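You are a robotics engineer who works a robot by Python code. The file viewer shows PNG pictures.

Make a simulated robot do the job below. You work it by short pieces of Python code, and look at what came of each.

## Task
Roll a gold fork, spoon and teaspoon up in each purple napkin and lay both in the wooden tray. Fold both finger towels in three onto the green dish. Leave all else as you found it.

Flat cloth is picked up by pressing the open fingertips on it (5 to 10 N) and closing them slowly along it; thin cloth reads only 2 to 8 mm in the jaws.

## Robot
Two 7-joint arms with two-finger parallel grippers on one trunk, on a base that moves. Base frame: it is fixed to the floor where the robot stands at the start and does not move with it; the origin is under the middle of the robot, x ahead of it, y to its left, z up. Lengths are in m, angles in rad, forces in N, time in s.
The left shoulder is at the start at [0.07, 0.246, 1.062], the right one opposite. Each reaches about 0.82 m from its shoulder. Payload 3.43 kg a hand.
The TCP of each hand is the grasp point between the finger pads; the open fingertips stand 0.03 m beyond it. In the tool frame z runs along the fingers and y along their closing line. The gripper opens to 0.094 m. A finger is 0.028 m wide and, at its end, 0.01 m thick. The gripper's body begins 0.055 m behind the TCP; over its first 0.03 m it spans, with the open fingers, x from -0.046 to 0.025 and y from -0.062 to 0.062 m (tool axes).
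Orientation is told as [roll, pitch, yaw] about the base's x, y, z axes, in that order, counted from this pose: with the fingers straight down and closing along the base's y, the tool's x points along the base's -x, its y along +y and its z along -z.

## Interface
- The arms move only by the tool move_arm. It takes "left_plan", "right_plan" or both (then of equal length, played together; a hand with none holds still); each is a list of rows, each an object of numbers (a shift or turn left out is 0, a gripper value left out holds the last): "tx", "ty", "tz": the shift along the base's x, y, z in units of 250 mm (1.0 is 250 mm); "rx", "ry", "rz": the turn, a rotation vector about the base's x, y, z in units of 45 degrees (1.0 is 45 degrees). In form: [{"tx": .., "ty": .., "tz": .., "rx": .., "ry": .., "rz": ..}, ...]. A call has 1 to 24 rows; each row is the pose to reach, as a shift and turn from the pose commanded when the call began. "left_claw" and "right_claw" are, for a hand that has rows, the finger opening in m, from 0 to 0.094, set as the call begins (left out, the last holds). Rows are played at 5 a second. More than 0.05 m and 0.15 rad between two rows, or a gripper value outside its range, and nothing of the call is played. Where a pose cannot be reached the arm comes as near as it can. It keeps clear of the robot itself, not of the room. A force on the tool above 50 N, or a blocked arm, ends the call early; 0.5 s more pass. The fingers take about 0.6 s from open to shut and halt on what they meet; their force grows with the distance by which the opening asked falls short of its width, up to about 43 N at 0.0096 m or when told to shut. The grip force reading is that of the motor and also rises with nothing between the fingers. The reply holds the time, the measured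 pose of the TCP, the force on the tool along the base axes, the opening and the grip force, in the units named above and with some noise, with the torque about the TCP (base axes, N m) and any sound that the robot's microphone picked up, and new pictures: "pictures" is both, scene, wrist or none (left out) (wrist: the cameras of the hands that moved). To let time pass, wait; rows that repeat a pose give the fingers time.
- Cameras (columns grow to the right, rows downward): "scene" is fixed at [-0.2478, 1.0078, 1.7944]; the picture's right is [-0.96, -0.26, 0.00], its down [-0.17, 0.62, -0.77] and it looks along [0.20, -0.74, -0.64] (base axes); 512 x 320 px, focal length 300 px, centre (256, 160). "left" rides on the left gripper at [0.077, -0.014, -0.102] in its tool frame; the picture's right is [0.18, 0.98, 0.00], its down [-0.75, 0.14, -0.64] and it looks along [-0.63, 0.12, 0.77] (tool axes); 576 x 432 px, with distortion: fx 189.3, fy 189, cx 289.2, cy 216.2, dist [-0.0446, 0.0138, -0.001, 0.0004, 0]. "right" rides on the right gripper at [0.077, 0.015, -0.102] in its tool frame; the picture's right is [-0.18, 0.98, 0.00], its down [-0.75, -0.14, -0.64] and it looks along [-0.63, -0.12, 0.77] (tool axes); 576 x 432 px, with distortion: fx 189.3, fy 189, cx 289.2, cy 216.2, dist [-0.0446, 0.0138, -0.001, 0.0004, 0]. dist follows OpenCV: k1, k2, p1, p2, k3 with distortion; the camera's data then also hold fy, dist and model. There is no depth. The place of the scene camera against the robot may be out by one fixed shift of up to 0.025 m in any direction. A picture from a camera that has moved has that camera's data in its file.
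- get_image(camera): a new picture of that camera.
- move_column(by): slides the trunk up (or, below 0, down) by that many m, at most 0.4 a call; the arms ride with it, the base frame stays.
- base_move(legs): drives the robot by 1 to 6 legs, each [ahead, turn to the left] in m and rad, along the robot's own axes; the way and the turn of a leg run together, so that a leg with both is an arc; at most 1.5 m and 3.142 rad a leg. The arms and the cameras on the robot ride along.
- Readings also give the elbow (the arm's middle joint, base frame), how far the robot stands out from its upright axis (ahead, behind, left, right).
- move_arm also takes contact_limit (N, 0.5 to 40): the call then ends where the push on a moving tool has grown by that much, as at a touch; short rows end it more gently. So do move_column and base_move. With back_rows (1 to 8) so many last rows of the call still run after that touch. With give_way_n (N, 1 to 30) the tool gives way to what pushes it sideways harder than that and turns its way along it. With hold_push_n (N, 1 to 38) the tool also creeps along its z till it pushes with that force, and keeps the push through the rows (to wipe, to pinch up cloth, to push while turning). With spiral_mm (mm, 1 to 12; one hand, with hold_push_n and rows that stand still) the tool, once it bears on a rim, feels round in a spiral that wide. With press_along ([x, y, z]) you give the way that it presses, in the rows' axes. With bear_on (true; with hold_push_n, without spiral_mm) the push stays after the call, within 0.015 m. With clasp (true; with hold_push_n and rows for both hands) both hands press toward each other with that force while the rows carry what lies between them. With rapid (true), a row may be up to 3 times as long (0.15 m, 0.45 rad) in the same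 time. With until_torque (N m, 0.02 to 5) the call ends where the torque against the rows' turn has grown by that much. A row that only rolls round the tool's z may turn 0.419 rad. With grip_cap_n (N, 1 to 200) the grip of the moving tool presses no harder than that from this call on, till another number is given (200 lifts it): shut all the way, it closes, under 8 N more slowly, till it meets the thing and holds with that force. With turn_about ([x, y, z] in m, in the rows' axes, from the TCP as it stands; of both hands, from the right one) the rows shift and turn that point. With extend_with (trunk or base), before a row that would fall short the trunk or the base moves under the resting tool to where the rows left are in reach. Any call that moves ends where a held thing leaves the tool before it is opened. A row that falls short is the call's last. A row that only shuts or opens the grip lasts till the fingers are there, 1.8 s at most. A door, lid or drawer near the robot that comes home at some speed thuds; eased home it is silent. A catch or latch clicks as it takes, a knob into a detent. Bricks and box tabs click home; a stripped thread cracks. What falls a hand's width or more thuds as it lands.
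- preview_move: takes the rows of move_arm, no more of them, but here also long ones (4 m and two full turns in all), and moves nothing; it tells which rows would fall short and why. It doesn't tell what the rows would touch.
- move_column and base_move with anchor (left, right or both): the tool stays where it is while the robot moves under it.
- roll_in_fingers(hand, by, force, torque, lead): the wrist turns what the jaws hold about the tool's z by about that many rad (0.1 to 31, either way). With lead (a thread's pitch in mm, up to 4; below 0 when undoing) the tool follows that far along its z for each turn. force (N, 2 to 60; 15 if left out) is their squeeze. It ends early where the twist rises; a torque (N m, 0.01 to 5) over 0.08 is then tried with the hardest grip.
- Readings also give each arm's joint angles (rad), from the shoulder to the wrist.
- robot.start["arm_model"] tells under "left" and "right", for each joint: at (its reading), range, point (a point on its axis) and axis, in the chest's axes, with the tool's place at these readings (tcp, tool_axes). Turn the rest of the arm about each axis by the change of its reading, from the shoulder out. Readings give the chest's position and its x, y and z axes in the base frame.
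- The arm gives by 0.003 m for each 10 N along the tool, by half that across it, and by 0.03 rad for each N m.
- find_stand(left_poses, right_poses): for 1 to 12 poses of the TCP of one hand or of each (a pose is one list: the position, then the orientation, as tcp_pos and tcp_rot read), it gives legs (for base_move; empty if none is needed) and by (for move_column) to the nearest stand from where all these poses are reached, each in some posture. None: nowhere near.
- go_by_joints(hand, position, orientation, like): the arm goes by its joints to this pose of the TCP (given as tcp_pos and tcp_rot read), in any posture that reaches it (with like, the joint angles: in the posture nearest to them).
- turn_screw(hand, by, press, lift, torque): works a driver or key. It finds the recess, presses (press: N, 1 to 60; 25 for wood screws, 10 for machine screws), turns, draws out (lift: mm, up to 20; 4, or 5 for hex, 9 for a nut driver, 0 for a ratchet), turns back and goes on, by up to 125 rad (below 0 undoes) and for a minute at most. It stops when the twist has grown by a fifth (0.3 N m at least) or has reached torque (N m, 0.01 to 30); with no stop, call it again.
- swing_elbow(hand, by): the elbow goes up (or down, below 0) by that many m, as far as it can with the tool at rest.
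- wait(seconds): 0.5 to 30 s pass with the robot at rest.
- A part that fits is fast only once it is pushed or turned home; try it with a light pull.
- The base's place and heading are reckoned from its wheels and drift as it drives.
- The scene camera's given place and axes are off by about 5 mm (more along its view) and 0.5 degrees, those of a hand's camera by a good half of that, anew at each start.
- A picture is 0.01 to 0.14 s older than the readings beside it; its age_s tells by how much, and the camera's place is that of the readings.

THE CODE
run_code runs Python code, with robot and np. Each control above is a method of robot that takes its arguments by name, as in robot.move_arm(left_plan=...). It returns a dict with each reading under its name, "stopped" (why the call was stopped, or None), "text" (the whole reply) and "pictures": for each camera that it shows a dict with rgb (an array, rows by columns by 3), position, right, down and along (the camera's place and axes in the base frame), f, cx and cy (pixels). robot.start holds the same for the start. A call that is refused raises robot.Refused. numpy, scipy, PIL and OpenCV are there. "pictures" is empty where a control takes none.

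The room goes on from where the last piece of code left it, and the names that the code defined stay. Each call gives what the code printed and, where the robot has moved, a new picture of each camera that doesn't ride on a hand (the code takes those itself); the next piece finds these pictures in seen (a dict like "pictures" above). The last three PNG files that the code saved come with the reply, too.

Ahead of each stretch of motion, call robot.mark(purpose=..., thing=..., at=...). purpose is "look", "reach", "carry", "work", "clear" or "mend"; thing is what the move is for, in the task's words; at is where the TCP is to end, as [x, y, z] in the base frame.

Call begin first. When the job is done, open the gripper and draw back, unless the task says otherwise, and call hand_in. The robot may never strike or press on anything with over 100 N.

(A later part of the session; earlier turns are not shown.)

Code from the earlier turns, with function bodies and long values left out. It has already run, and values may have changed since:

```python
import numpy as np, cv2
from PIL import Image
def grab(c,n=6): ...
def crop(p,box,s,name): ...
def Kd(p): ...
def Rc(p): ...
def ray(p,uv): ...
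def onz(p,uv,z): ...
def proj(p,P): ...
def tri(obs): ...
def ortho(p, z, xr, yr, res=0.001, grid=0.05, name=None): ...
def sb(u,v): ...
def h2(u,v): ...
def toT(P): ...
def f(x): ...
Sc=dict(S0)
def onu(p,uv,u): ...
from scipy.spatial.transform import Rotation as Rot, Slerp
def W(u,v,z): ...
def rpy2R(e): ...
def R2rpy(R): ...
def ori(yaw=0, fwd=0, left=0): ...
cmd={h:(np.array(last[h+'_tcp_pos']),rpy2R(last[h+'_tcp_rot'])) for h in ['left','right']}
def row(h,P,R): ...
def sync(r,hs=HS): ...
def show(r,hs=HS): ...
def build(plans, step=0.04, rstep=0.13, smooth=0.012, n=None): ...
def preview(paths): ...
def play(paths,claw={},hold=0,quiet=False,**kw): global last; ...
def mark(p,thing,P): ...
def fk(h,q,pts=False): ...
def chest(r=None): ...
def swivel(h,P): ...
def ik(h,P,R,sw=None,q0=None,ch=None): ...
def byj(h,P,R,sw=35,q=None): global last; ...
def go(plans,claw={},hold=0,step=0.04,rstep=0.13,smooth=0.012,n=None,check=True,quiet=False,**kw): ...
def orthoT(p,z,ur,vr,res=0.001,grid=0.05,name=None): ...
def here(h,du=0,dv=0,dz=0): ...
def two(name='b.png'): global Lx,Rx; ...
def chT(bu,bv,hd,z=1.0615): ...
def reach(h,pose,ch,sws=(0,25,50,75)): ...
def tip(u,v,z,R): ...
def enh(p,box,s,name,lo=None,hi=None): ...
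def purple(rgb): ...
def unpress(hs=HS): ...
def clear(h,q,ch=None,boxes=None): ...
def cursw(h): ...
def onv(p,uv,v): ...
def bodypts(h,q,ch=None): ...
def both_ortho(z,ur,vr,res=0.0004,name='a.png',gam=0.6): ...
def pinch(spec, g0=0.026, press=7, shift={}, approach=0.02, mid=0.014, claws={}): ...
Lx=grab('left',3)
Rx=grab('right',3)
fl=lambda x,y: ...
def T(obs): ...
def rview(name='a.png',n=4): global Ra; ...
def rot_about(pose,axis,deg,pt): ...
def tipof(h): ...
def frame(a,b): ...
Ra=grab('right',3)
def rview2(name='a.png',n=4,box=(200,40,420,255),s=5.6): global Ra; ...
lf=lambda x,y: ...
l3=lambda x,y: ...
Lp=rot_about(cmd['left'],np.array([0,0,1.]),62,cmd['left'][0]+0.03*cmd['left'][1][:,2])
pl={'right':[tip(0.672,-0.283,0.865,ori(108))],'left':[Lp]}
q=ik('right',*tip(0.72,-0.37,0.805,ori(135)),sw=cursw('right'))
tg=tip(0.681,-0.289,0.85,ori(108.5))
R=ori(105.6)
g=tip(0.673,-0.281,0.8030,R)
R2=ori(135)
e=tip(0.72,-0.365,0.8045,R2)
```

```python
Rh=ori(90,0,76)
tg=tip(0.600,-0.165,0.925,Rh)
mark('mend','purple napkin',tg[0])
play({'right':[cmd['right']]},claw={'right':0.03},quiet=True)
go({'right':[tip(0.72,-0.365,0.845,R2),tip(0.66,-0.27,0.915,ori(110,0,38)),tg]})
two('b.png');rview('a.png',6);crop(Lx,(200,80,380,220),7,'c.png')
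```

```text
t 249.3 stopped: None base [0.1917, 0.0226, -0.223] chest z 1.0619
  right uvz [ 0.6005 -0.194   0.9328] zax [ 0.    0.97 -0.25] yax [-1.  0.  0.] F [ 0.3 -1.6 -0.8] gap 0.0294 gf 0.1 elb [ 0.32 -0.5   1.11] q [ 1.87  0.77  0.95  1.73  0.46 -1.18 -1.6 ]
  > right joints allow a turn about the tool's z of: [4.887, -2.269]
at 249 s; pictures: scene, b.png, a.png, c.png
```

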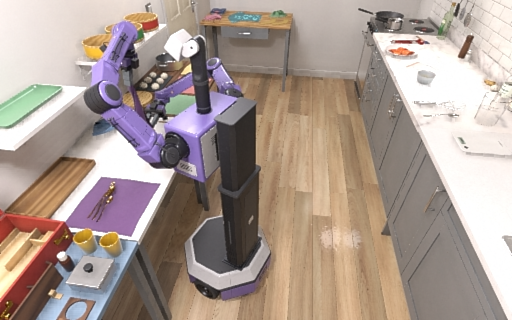

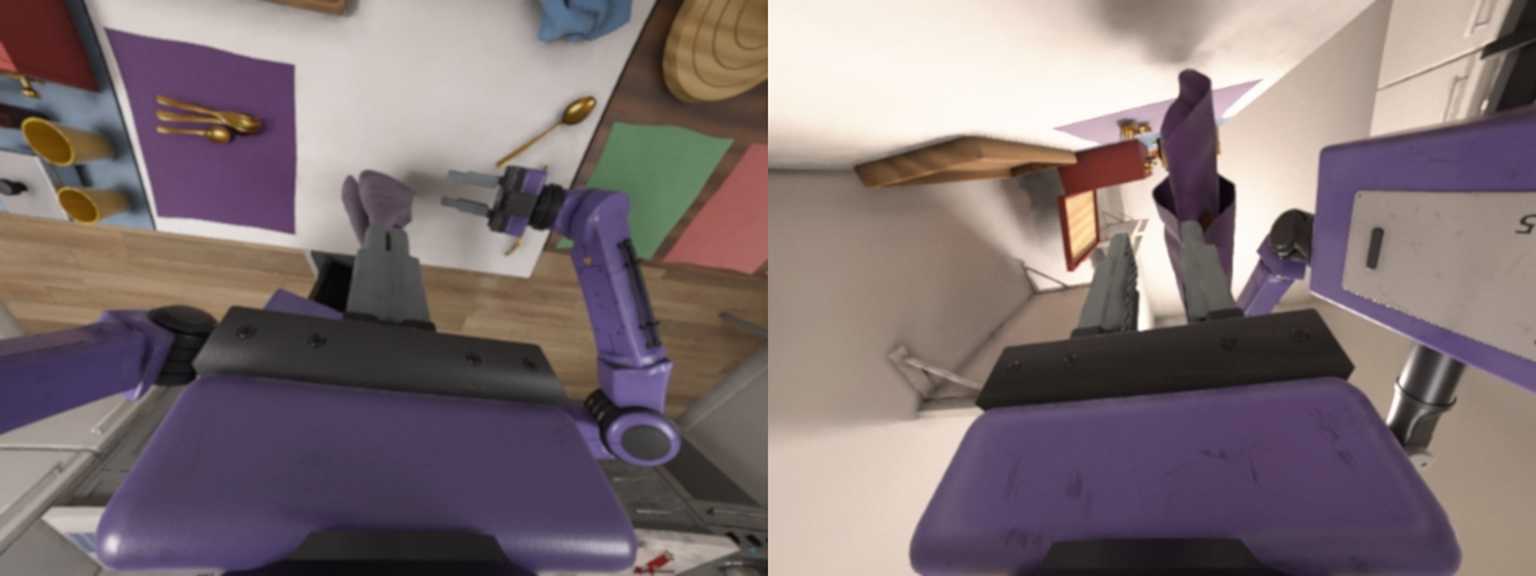

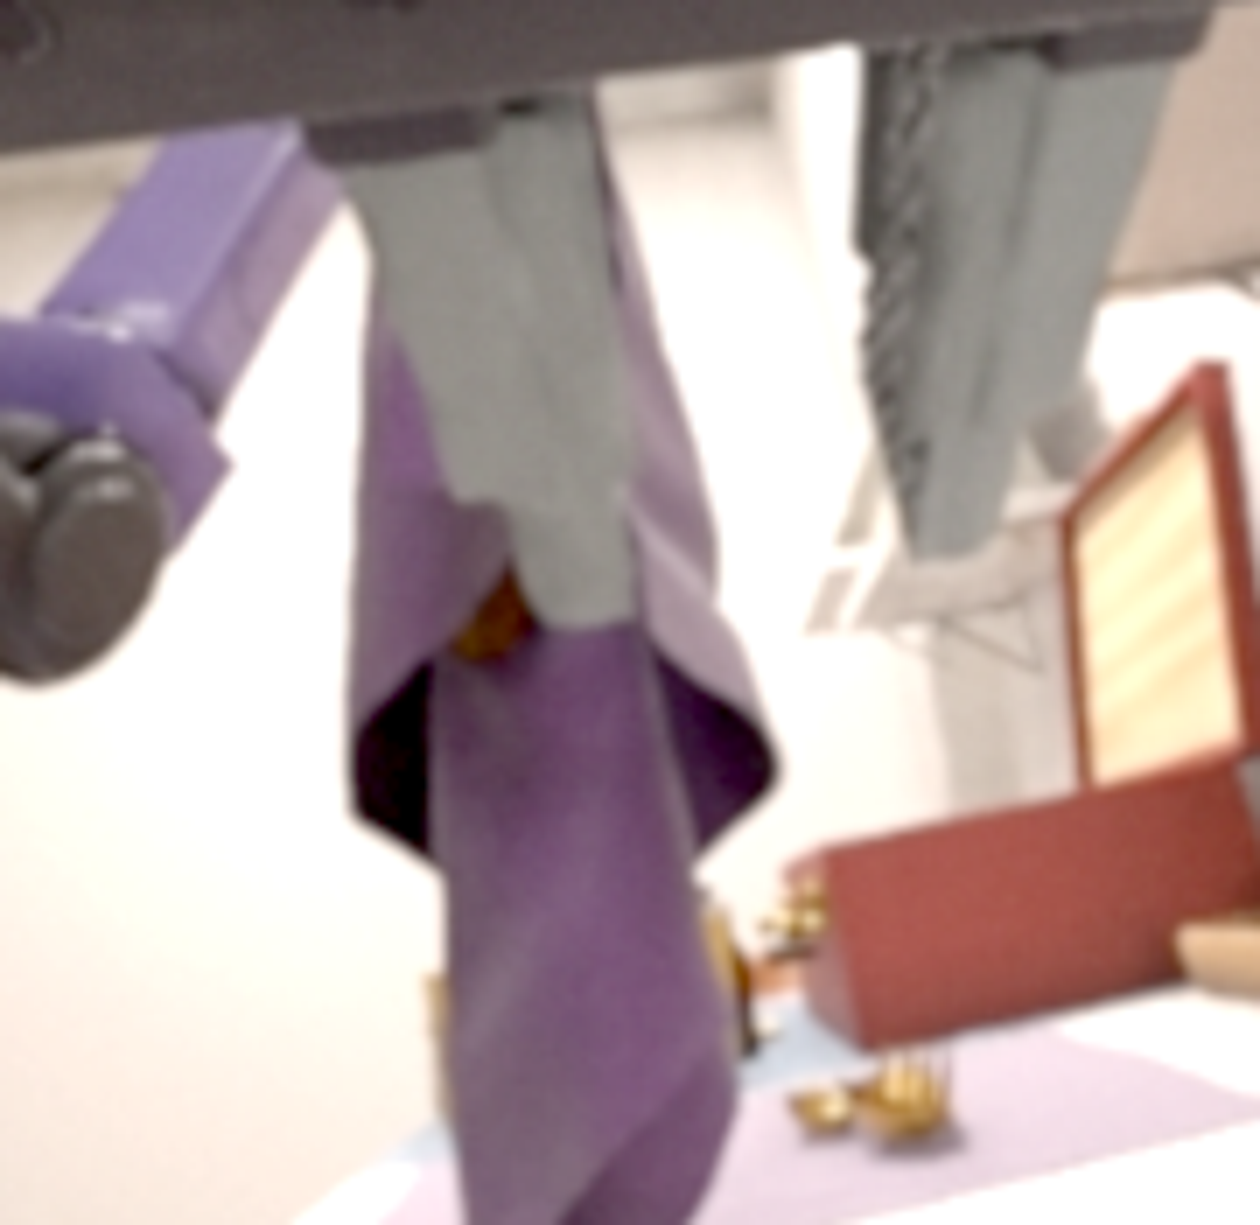

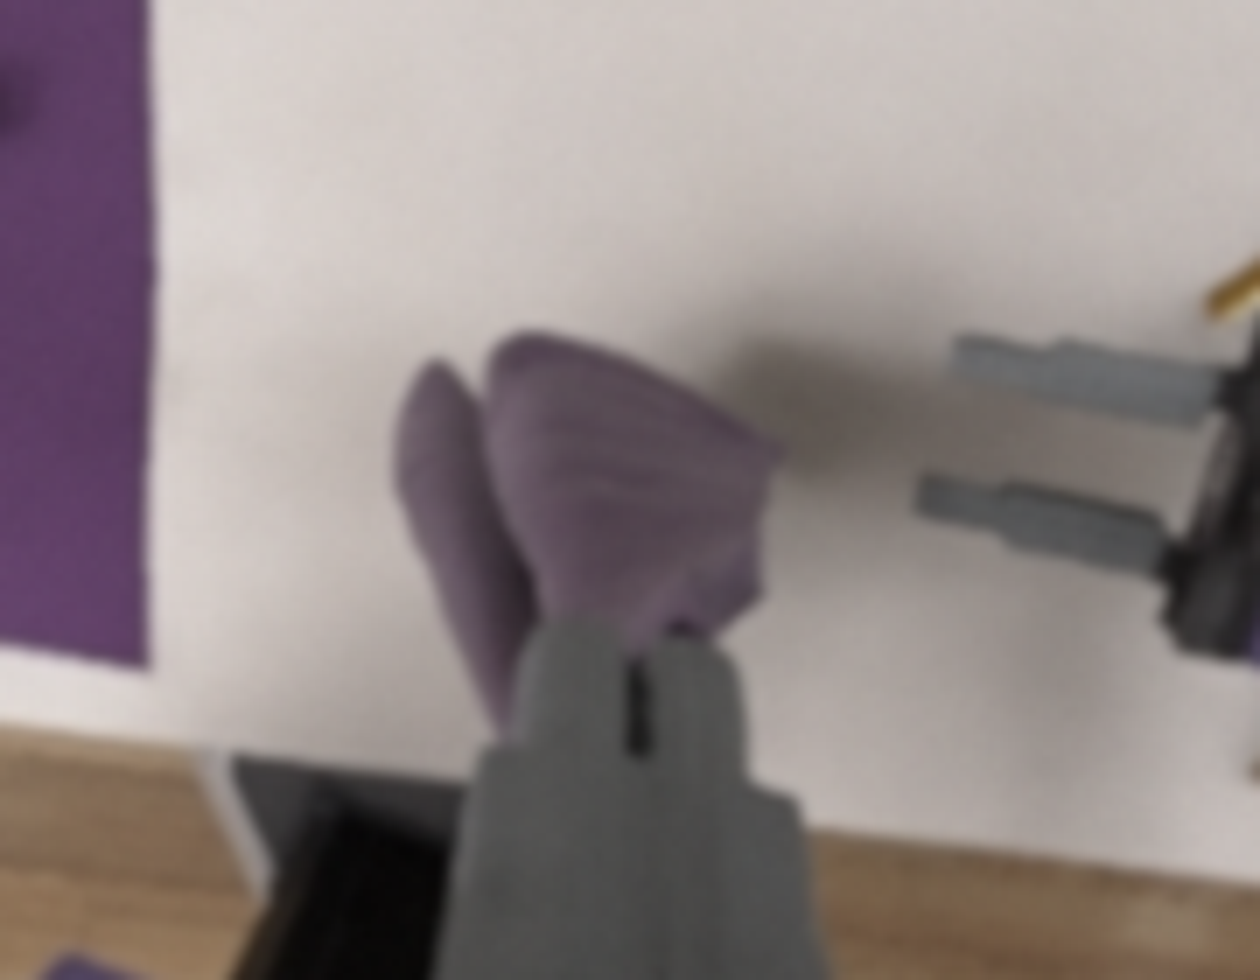

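```python
print('A',T([(Ra,fl(645,650)),(Lx,lf(785,445))]))
print('A2',T([(Ra,fl(780,770)),(Lx,lf(560,335))]))
for p in [(785,445),(700,392),(620,352)]: print(toT(onz(Lx,lf(*p),0.915)))
print('B',toT(onz(Lx,lf(763,600),0.945)))
for vv in (-0.09,-0.075,-0.06): print('tsp',toT(onv(Ra,fl(490,630),vv)))
```

```text
A (array([ 0.5852, -0.1212,  0.9172]), array([0.0025, 0.0025]))
A2 (array([ 0.6057, -0.0486,  0.9043]), array([0.0023, 0.0023]))
[ 0.5875 -0.1214  0.915 ]
[ 0.5988 -0.0929  0.915 ]
[ 0.6064 -0.0673  0.915 ]
B [ 0.5461 -0.1194  0.945 ]
tsp [ 0.5579 -0.09    0.9306]
tsp [ 0.556  -0.075   0.9338]
tsp [ 0.5541 -0.06    0.9371]
at 249 s; pictures: none, as the robot has not moved
```

```python
Qz=Rot.from_euler('z',-18,degrees=True).as_matrix();Rg=Qz@Rh
g=tip(0.5935,-0.102,0.925,Rg)
mark('mend','purple napkin',g[0])
go({'right':[tip(0.583,-0.135,0.929,Rg),g]},claw={'right':0.024},step=0.025,quiet=True)
r=play({'right':[g]},claw={'right':0.0},hold=1)
two('b.png');rview('a.png',6);crop(Lx,(200,80,380,220),7,'c.png')
```

```text
t 251.5 stopped: None base [0.1917, 0.0226, -0.223] chest z 1.0619
  right uvz [ 0.5845 -0.129   0.9322] zax [ 0.3   0.92 -0.24] yax [-0.95  0.31  0.  ] F [ 0.6 -1.8 -2.2] gap 0.0018 gf 42.9 elb [ 0.3  -0.52  1.1 ] q [ 1.85  0.86  1.01  2.09  0.4  -0.48 -1.86]
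  > right joints allow a turn about the tool's z of: [5.411, -2.443]
at 252 s; pictures: scene, b.png, a.png, c.png
```

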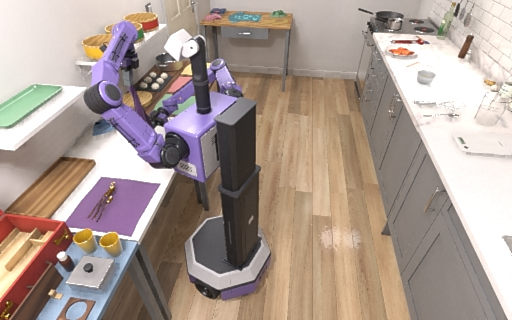

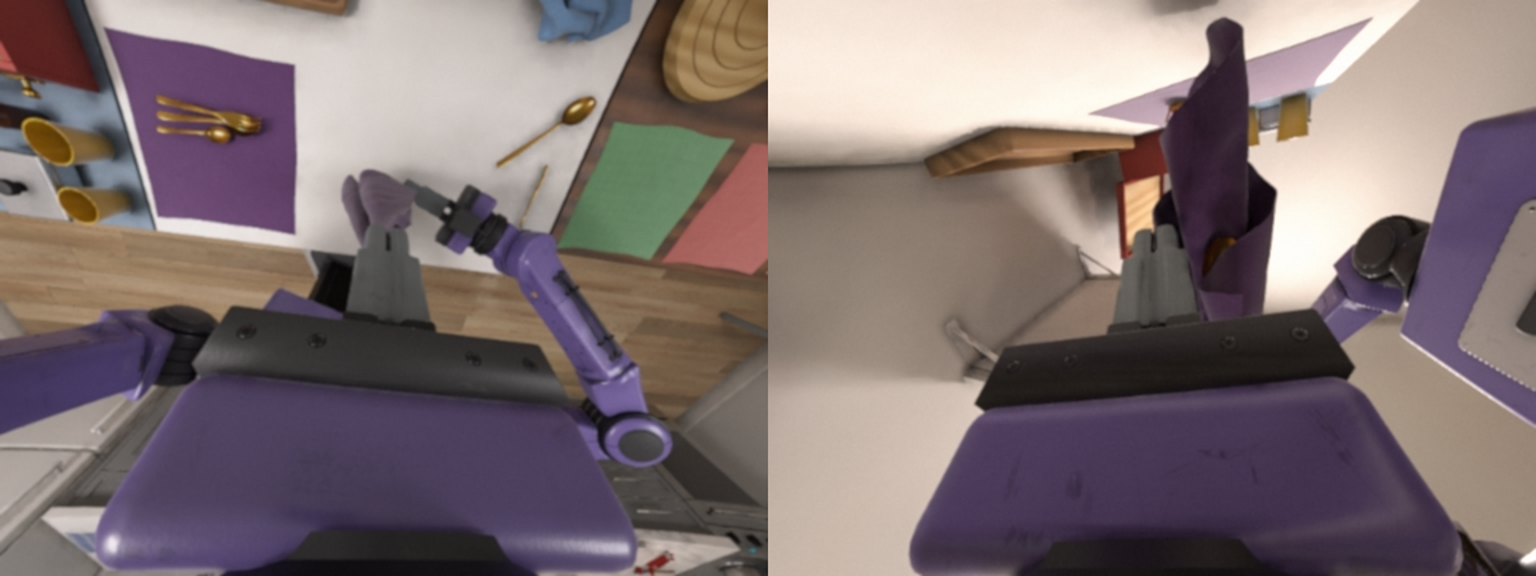

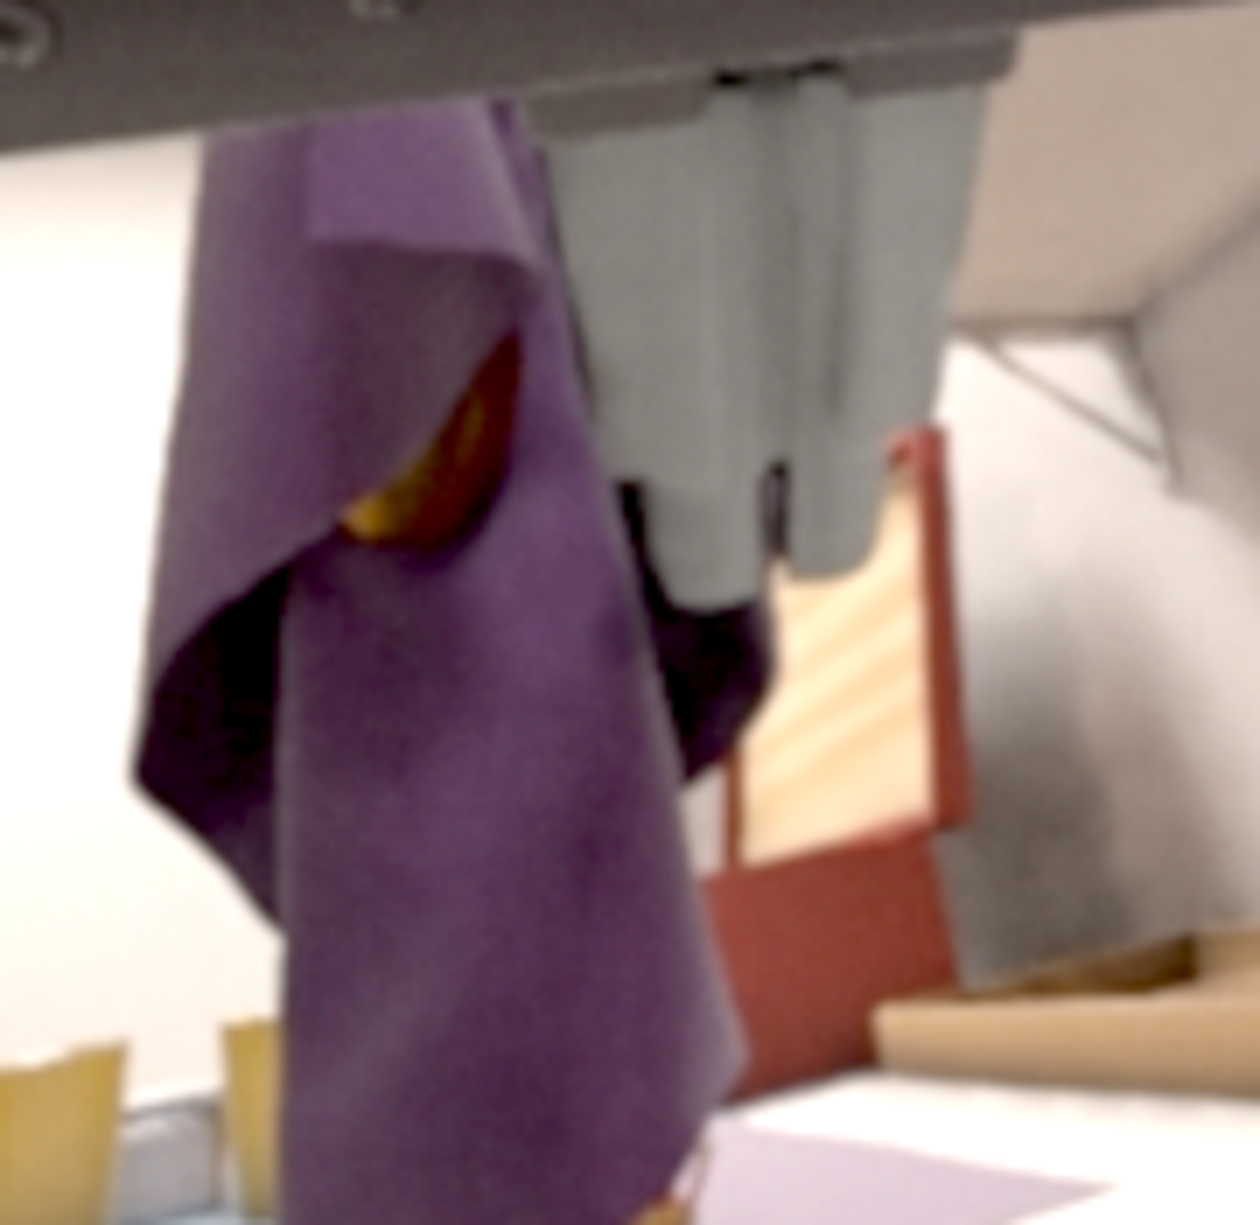

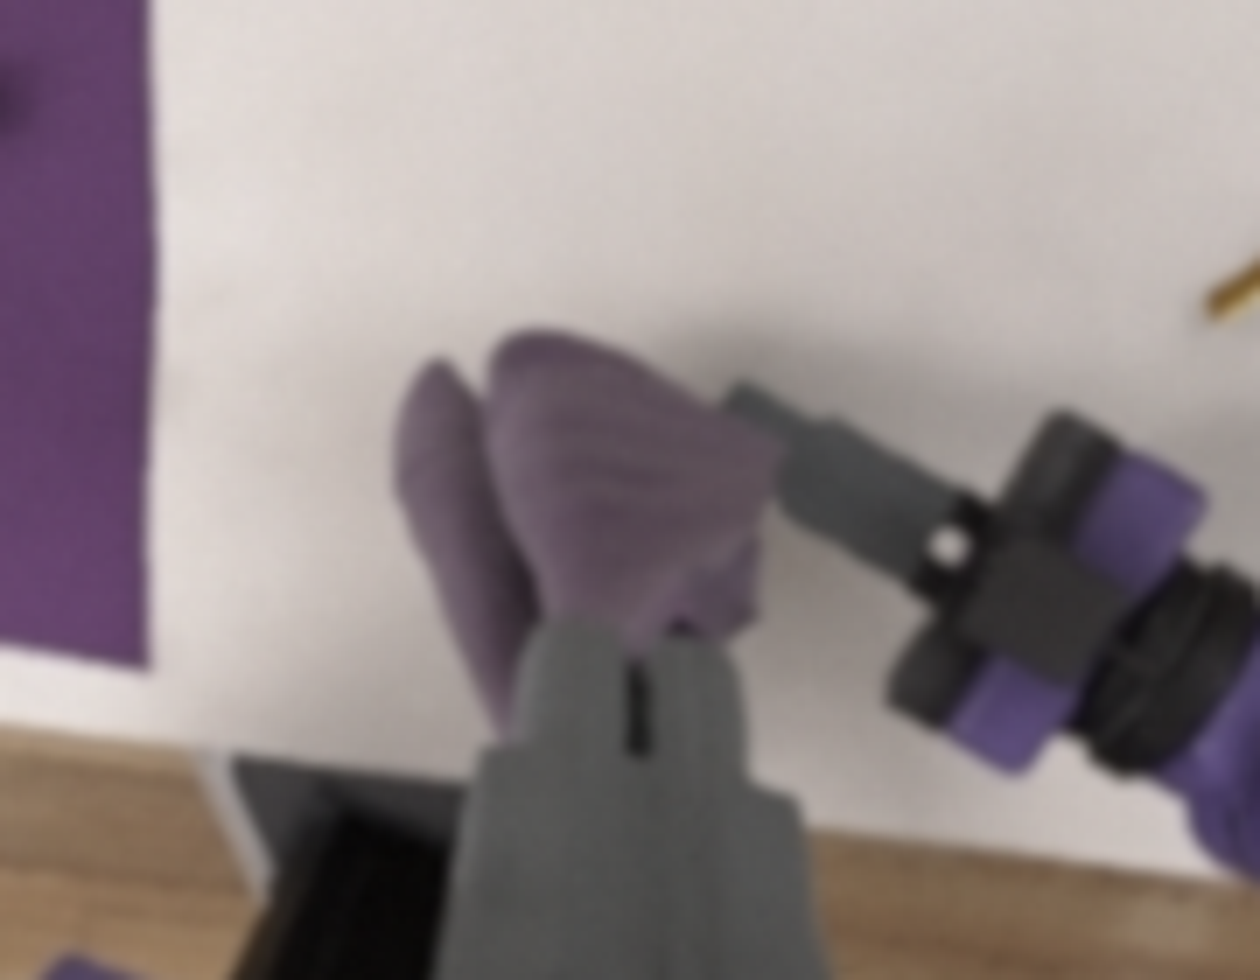

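```python
RL=ori(90,0,-10);RR=ori(90,0,10)
pl={'right':[tip(0.59,-0.185,0.99,ori(82,0,50)),tip(0.585,-0.225,1.09,RR)],
    'left':[tip(0.584,-0.035,1.16,ori(135,6,-5)),tip(0.585,0.005,1.09,RL)]}
mark('mend','purple napkin',pl['right'][-1][0])
go(pl,step=0.025,rstep=0.09)
two('b.png');S=grab('scene',4);crop(S,(70,70,200,220),8,'a.png')
```

```text
t 255.9 stopped: None base [0.1917, 0.0226, -0.223] chest z 1.0619
  right uvz [ 0.5852 -0.2301  1.1197] zax [ 0.    0.17 -0.99] yax [-1.  0. -0.] F [-0.7 -1.2  0.2] gap 0.0018 gf 43.1 elb [ 0.26 -0.36  1.32] q [ 2.79  0.3   0.69  1.6   0.22 -1.68 -0.75]
  left uvz [0.5848 0.0108 1.1198] zax [-0.01 -0.17 -0.99] yax [-1.  0.  0.] F [0.3 0.2 0.1] gap 0.0014 gf 42.5 elb [0.57 0.35 1.16] q [ 2.07  0.91  1.8   2.02 -0.18 -2.24 -2.3 ]
  > left joints allow a turn about the tool's z of: [1.222, -5.934]
  > right joints allow a turn about the tool's z of: [4.014, -3.665]
at 257 s; pictures: scene, b.png, a.png
```

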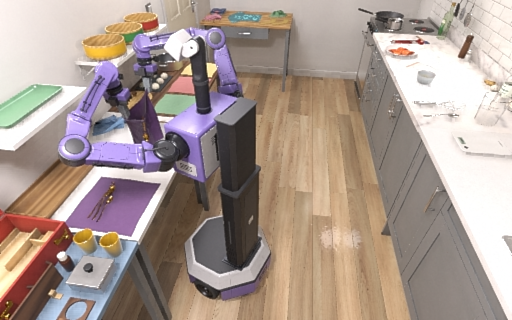

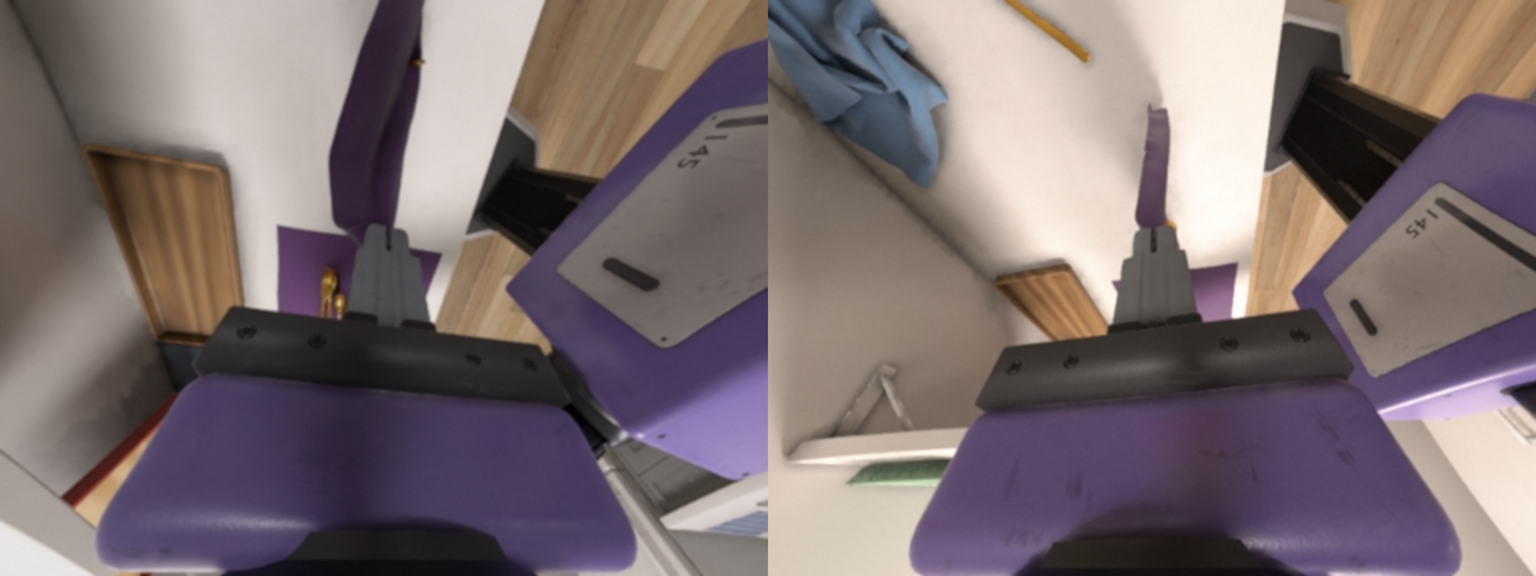

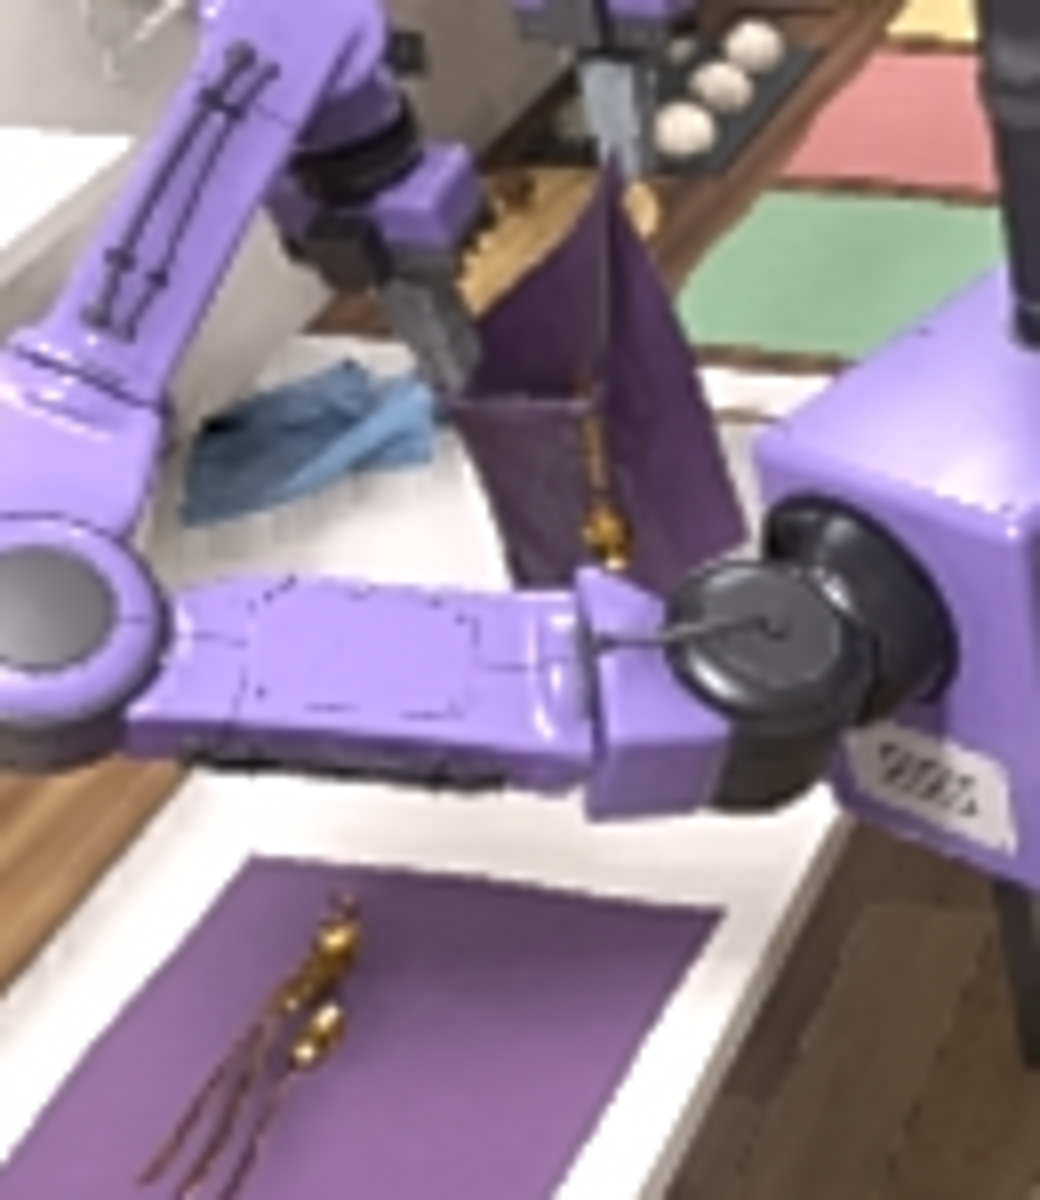

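```python
Lx=grab('left',8)
a=Lx['rgb'][0:200,220:350].astype(float);a=(255*((a-10).clip(0)/200).clip(0,1)**0.55).astype(np.uint8)
Image.fromarray(a).resize((780,1200),Image.BICUBIC).save('a.png')
a=Rx['rgb'][50:200,240:340].astype(float);a=(255*((a-10).clip(0)/230).clip(0,1)**0.7).astype(np.uint8)
Image.fromarray(a).resize((800,1200),Image.BICUBIC).save('b.png')
S2=dict(Sc);S2['rgb']=S['rgb']
sf=lambda x,y:(70+x/8-0.5,70+y/8-0.5)
print(T([(S2,sf(590,385)),(Lx,(314,47))]))
print([toT(onu(S2,sf(*p),0.565)) for p in [(590,380),(592,410),(605,520),(615,570)]])
print(toT(onu(S2,sf(460,402),0.585)),toT(onu(S2,sf(615,170),0.585)))
```

```text
(array([ 0.5753, -0.104 ,  1.0133]), array([0.0047, 0.0047]))
[array([ 0.565 , -0.0976,  1.0241]), array([ 0.565 , -0.091 ,  1.0075]), array([ 0.565 , -0.0721,  0.9412]), array([ 0.565 , -0.0675,  0.9072])]
[ 0.585  -0.0002  1.068 ] [ 0.585  -0.2185  1.0973]
at 257 s; pictures: a.png, b.png
```

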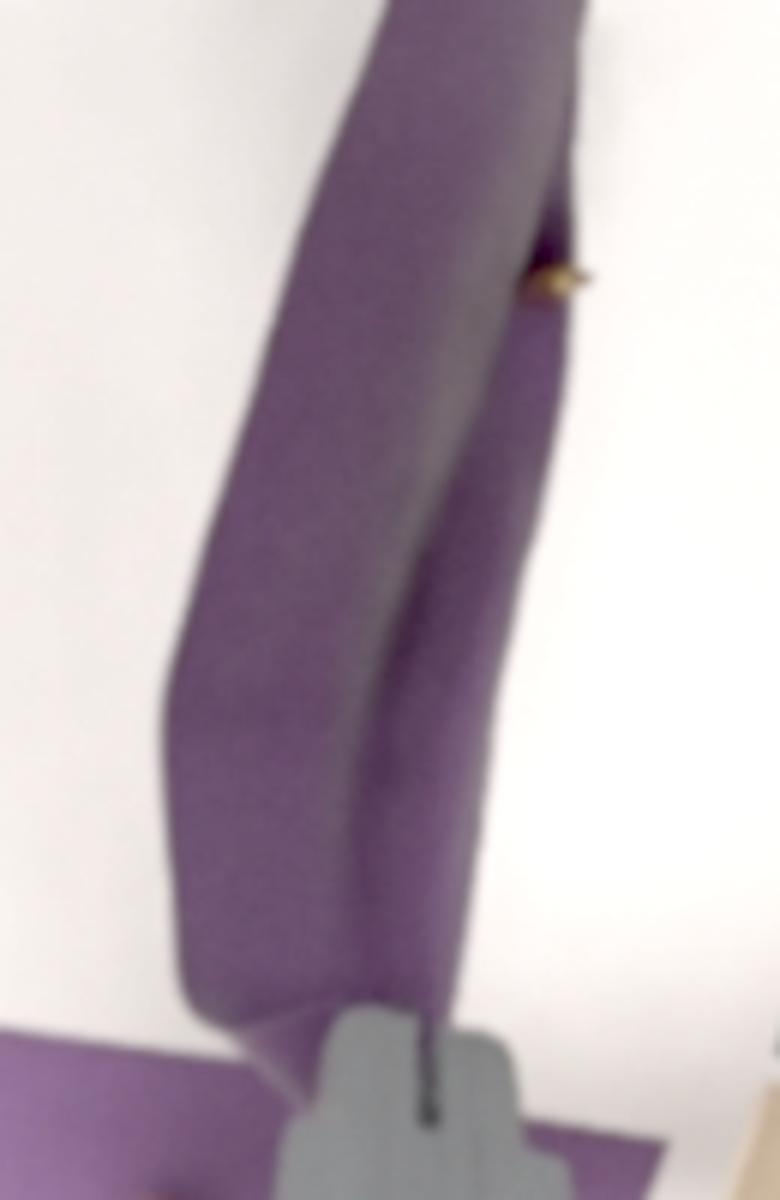

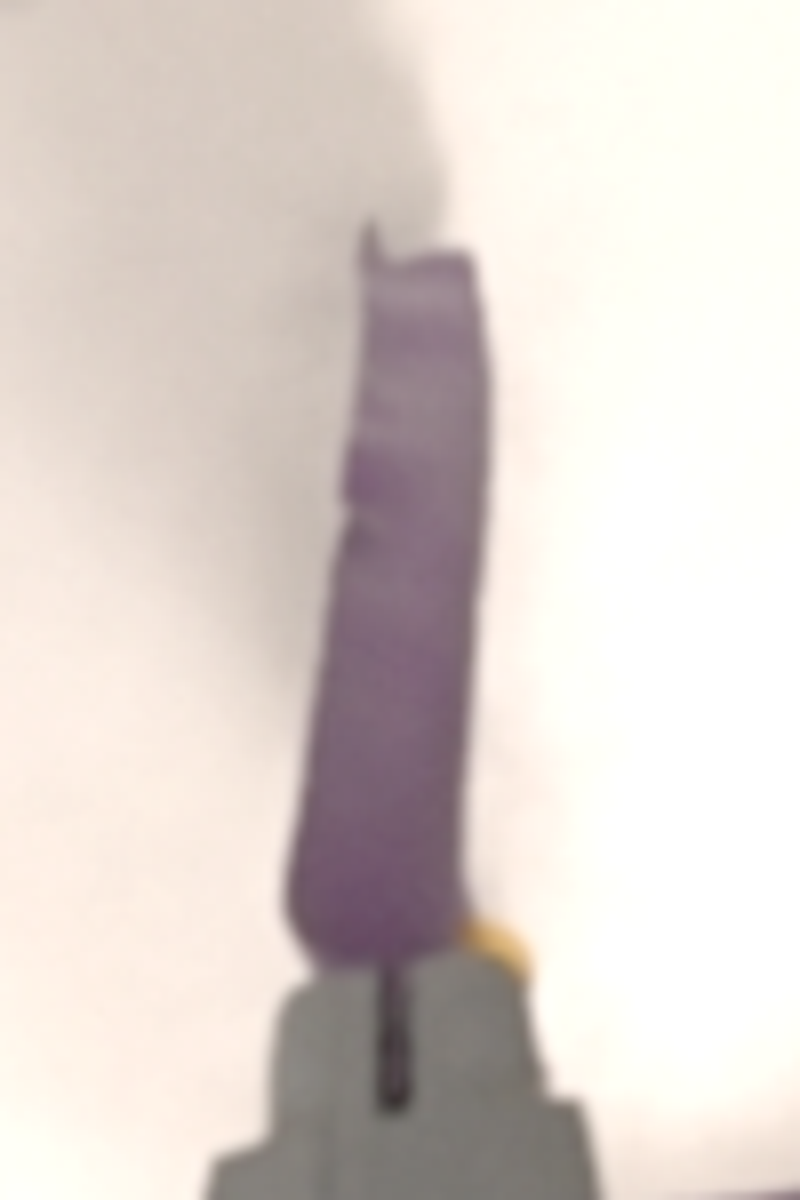

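```python
vl,vr=0.030,-0.242
def both(u,z,RLx=RL,RRx=RR): return tip(u,vl,z,RLx),tip(u,vr,z,RRx)
wps=[both(0.445,1.105)]
pl={'left':[w[0] for w in wps],'right':[w[1] for w in wps]}
mark('mend','purple napkin',tip(0.745,vr,0.806,RR)[0])
go(pl,step=0.022)
two('b.png');S=grab('scene',4);crop(S,(70,70,200,220),8,'a.png')
```

```text
t 259.4 stopped: None base [0.1917, 0.0226, -0.223] chest z 1.0623
  left uvz [0.4449 0.0348 1.1349] zax [ 0.   -0.18 -0.98] yax [-1. -0.  0.] F [ 0.2 -4.6  0.5] gap 0.0014 gf 42.9 elb [0.54 0.36 1.2 ] q [ 2.3   0.94  1.9   2.3   0.07 -2.11 -2.06]
  right uvz [ 0.445  -0.2458  1.1343] zax [ 0.    0.17 -0.99] yax [-1.  0. -0.] F [ 0.   2.5 -0.1] gap 0.0018 gf 43.1 elb [ 0.18 -0.47  1.26] q [ 2.86  0.85  1.01  2.06  0.08 -1.92 -0.26]
  > left joints allow a turn about the tool's z of: [1.745, -5.411]
  > right joints allow a turn about the tool's z of: [3.316, -3.84]
at 263 s; pictures: scene, b.png, a.png
```

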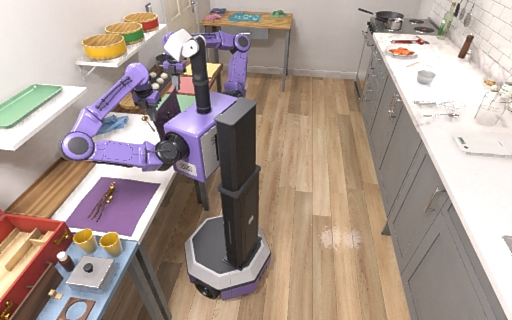

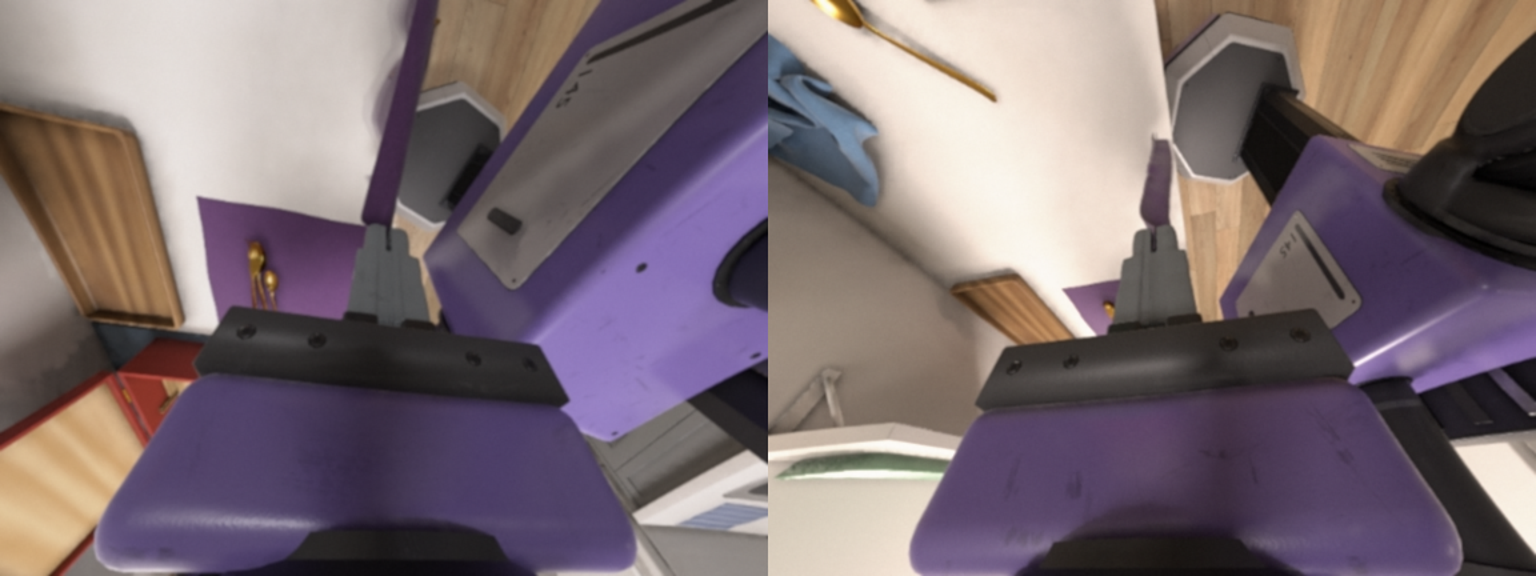

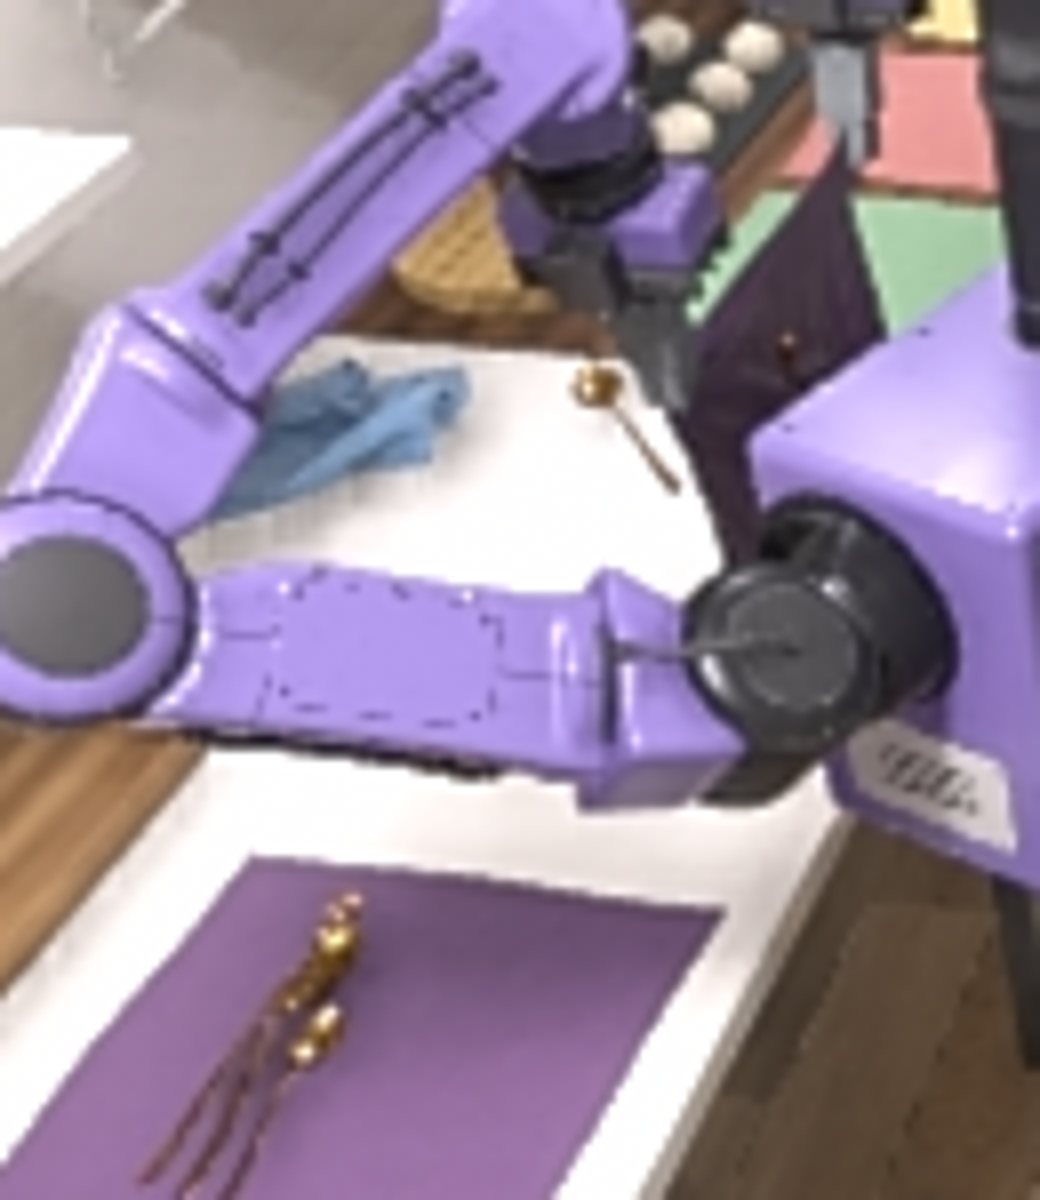

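```python
vl,vr=0.028,-0.239
wps=[both(0.48,1.075),both(0.70,0.85),both(0.735,0.815),both(0.748,0.8045)]
pl={'left':[w[0] for w in wps],'right':[w[1] for w in wps]}
go(pl,step=0.02)
two('b.png');S=grab('scene',4);crop(S,(60,90,190,230),8,'a.png')
```

```text
t 267.6 stopped: None base [0.1917, 0.0226, -0.223] chest z 1.0629
  left uvz [0.7471 0.0327 0.8373] zax [-0.   -0.18 -0.98] yax [-1. -0.  0.] F [ 0.7 -1.9  3.9] gap 0.0014 gf 43.3 elb [0.58 0.36 1.  ] q [ 1.19  0.97  1.92  1.81 -1.13 -1.8  -3.01]
  right uvz [ 0.7474 -0.2434  0.8349] zax [ 0.    0.17 -0.99] yax [-1.  0. -0.] F [0.5 0.1 1.6] gap 0.0018 gf 43.2 elb [ 0.44 -0.37  1.11] q [ 1.79  0.15  1.01  1.01 -0.51 -1.42 -0.84]
  > left joints allow a turn about the tool's z of: [0.0, -6.109]
  > right joints allow a turn about the tool's z of: [4.363, -2.443]
at 268 s; pictures: scene, b.png, a.png
```

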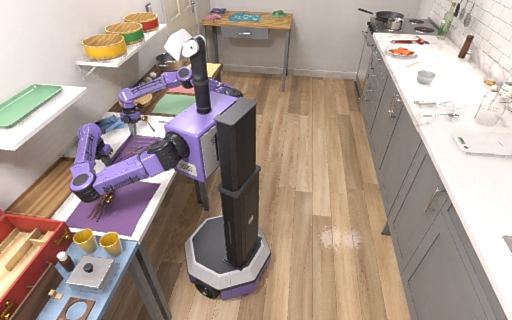

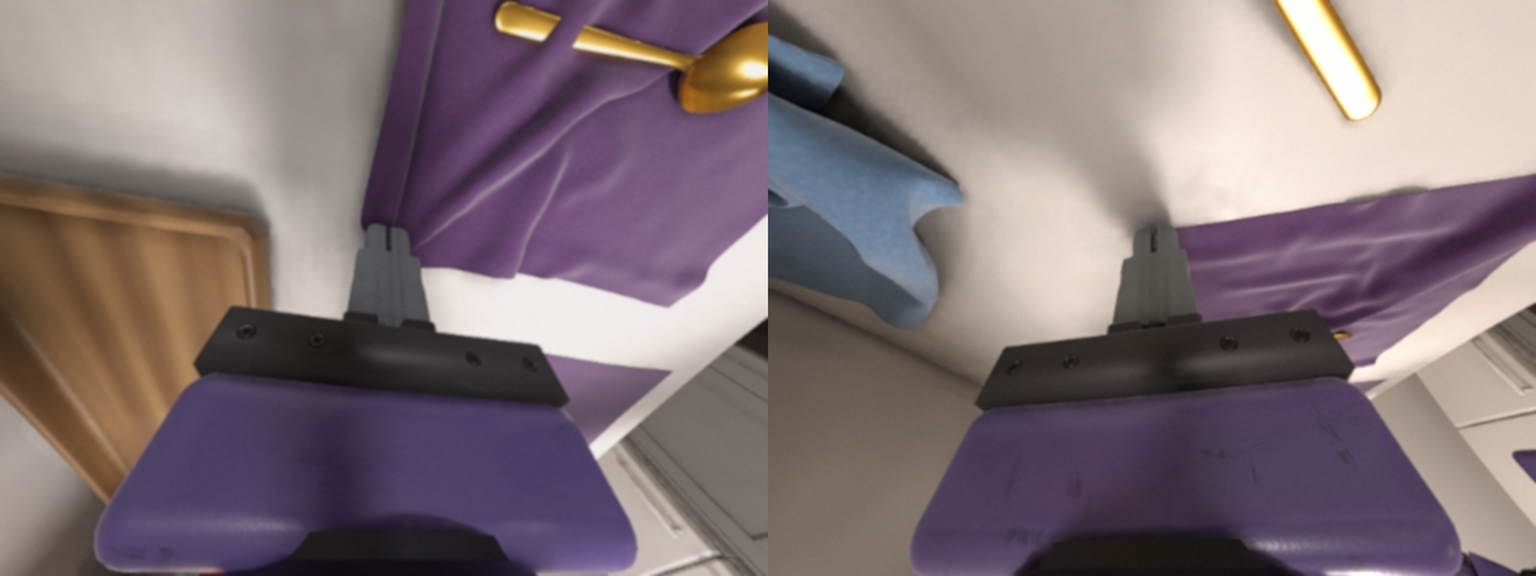

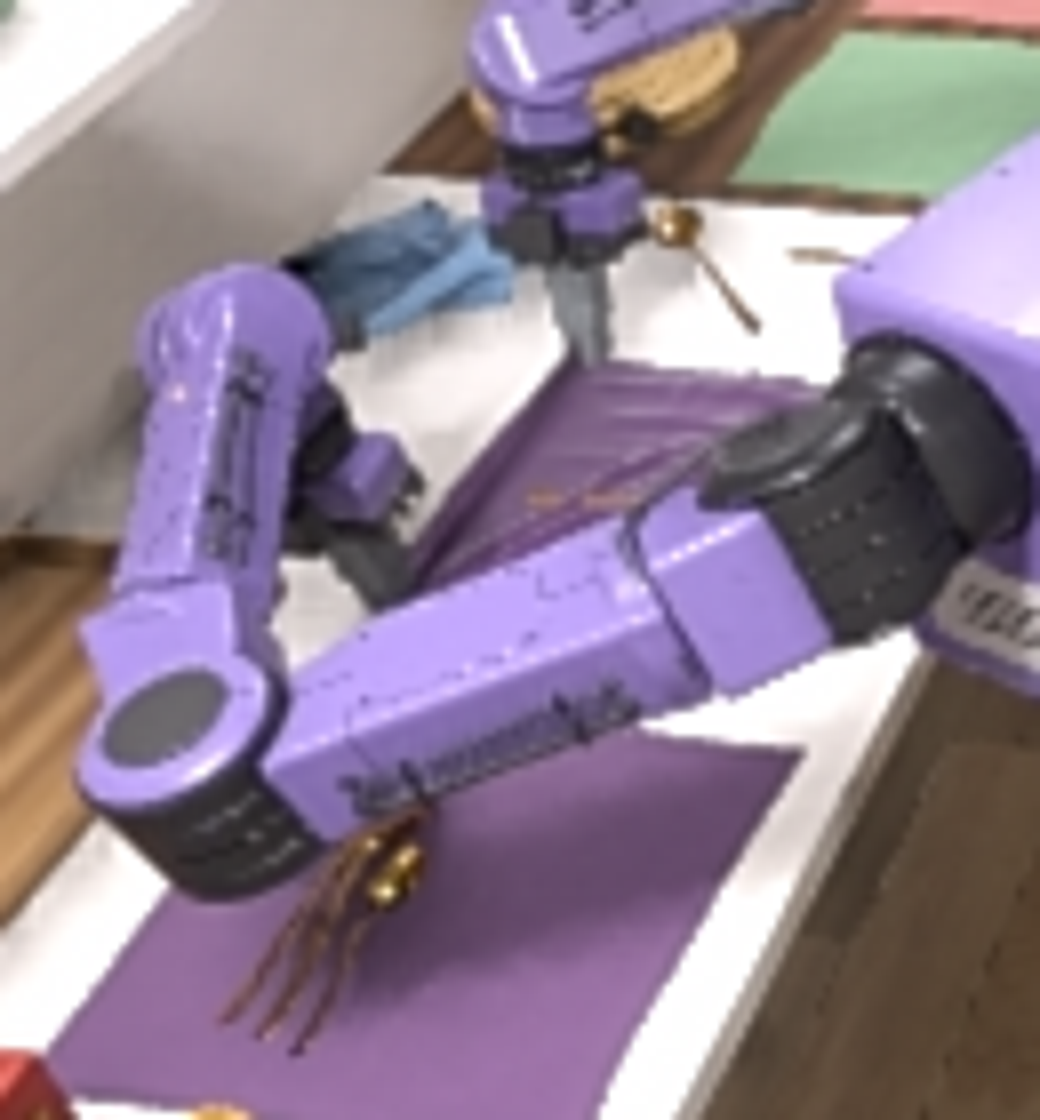

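```python
Image.fromarray(orthoT(Lx,0.805,(0.44,0.82),(-0.16,0.12),res=0.0004,grid=0.02)).save('a.png')
crop(Lx,(330,0,576,140),5,'b.png')
```

```text
at 268 s; pictures: a.png, b.png
```

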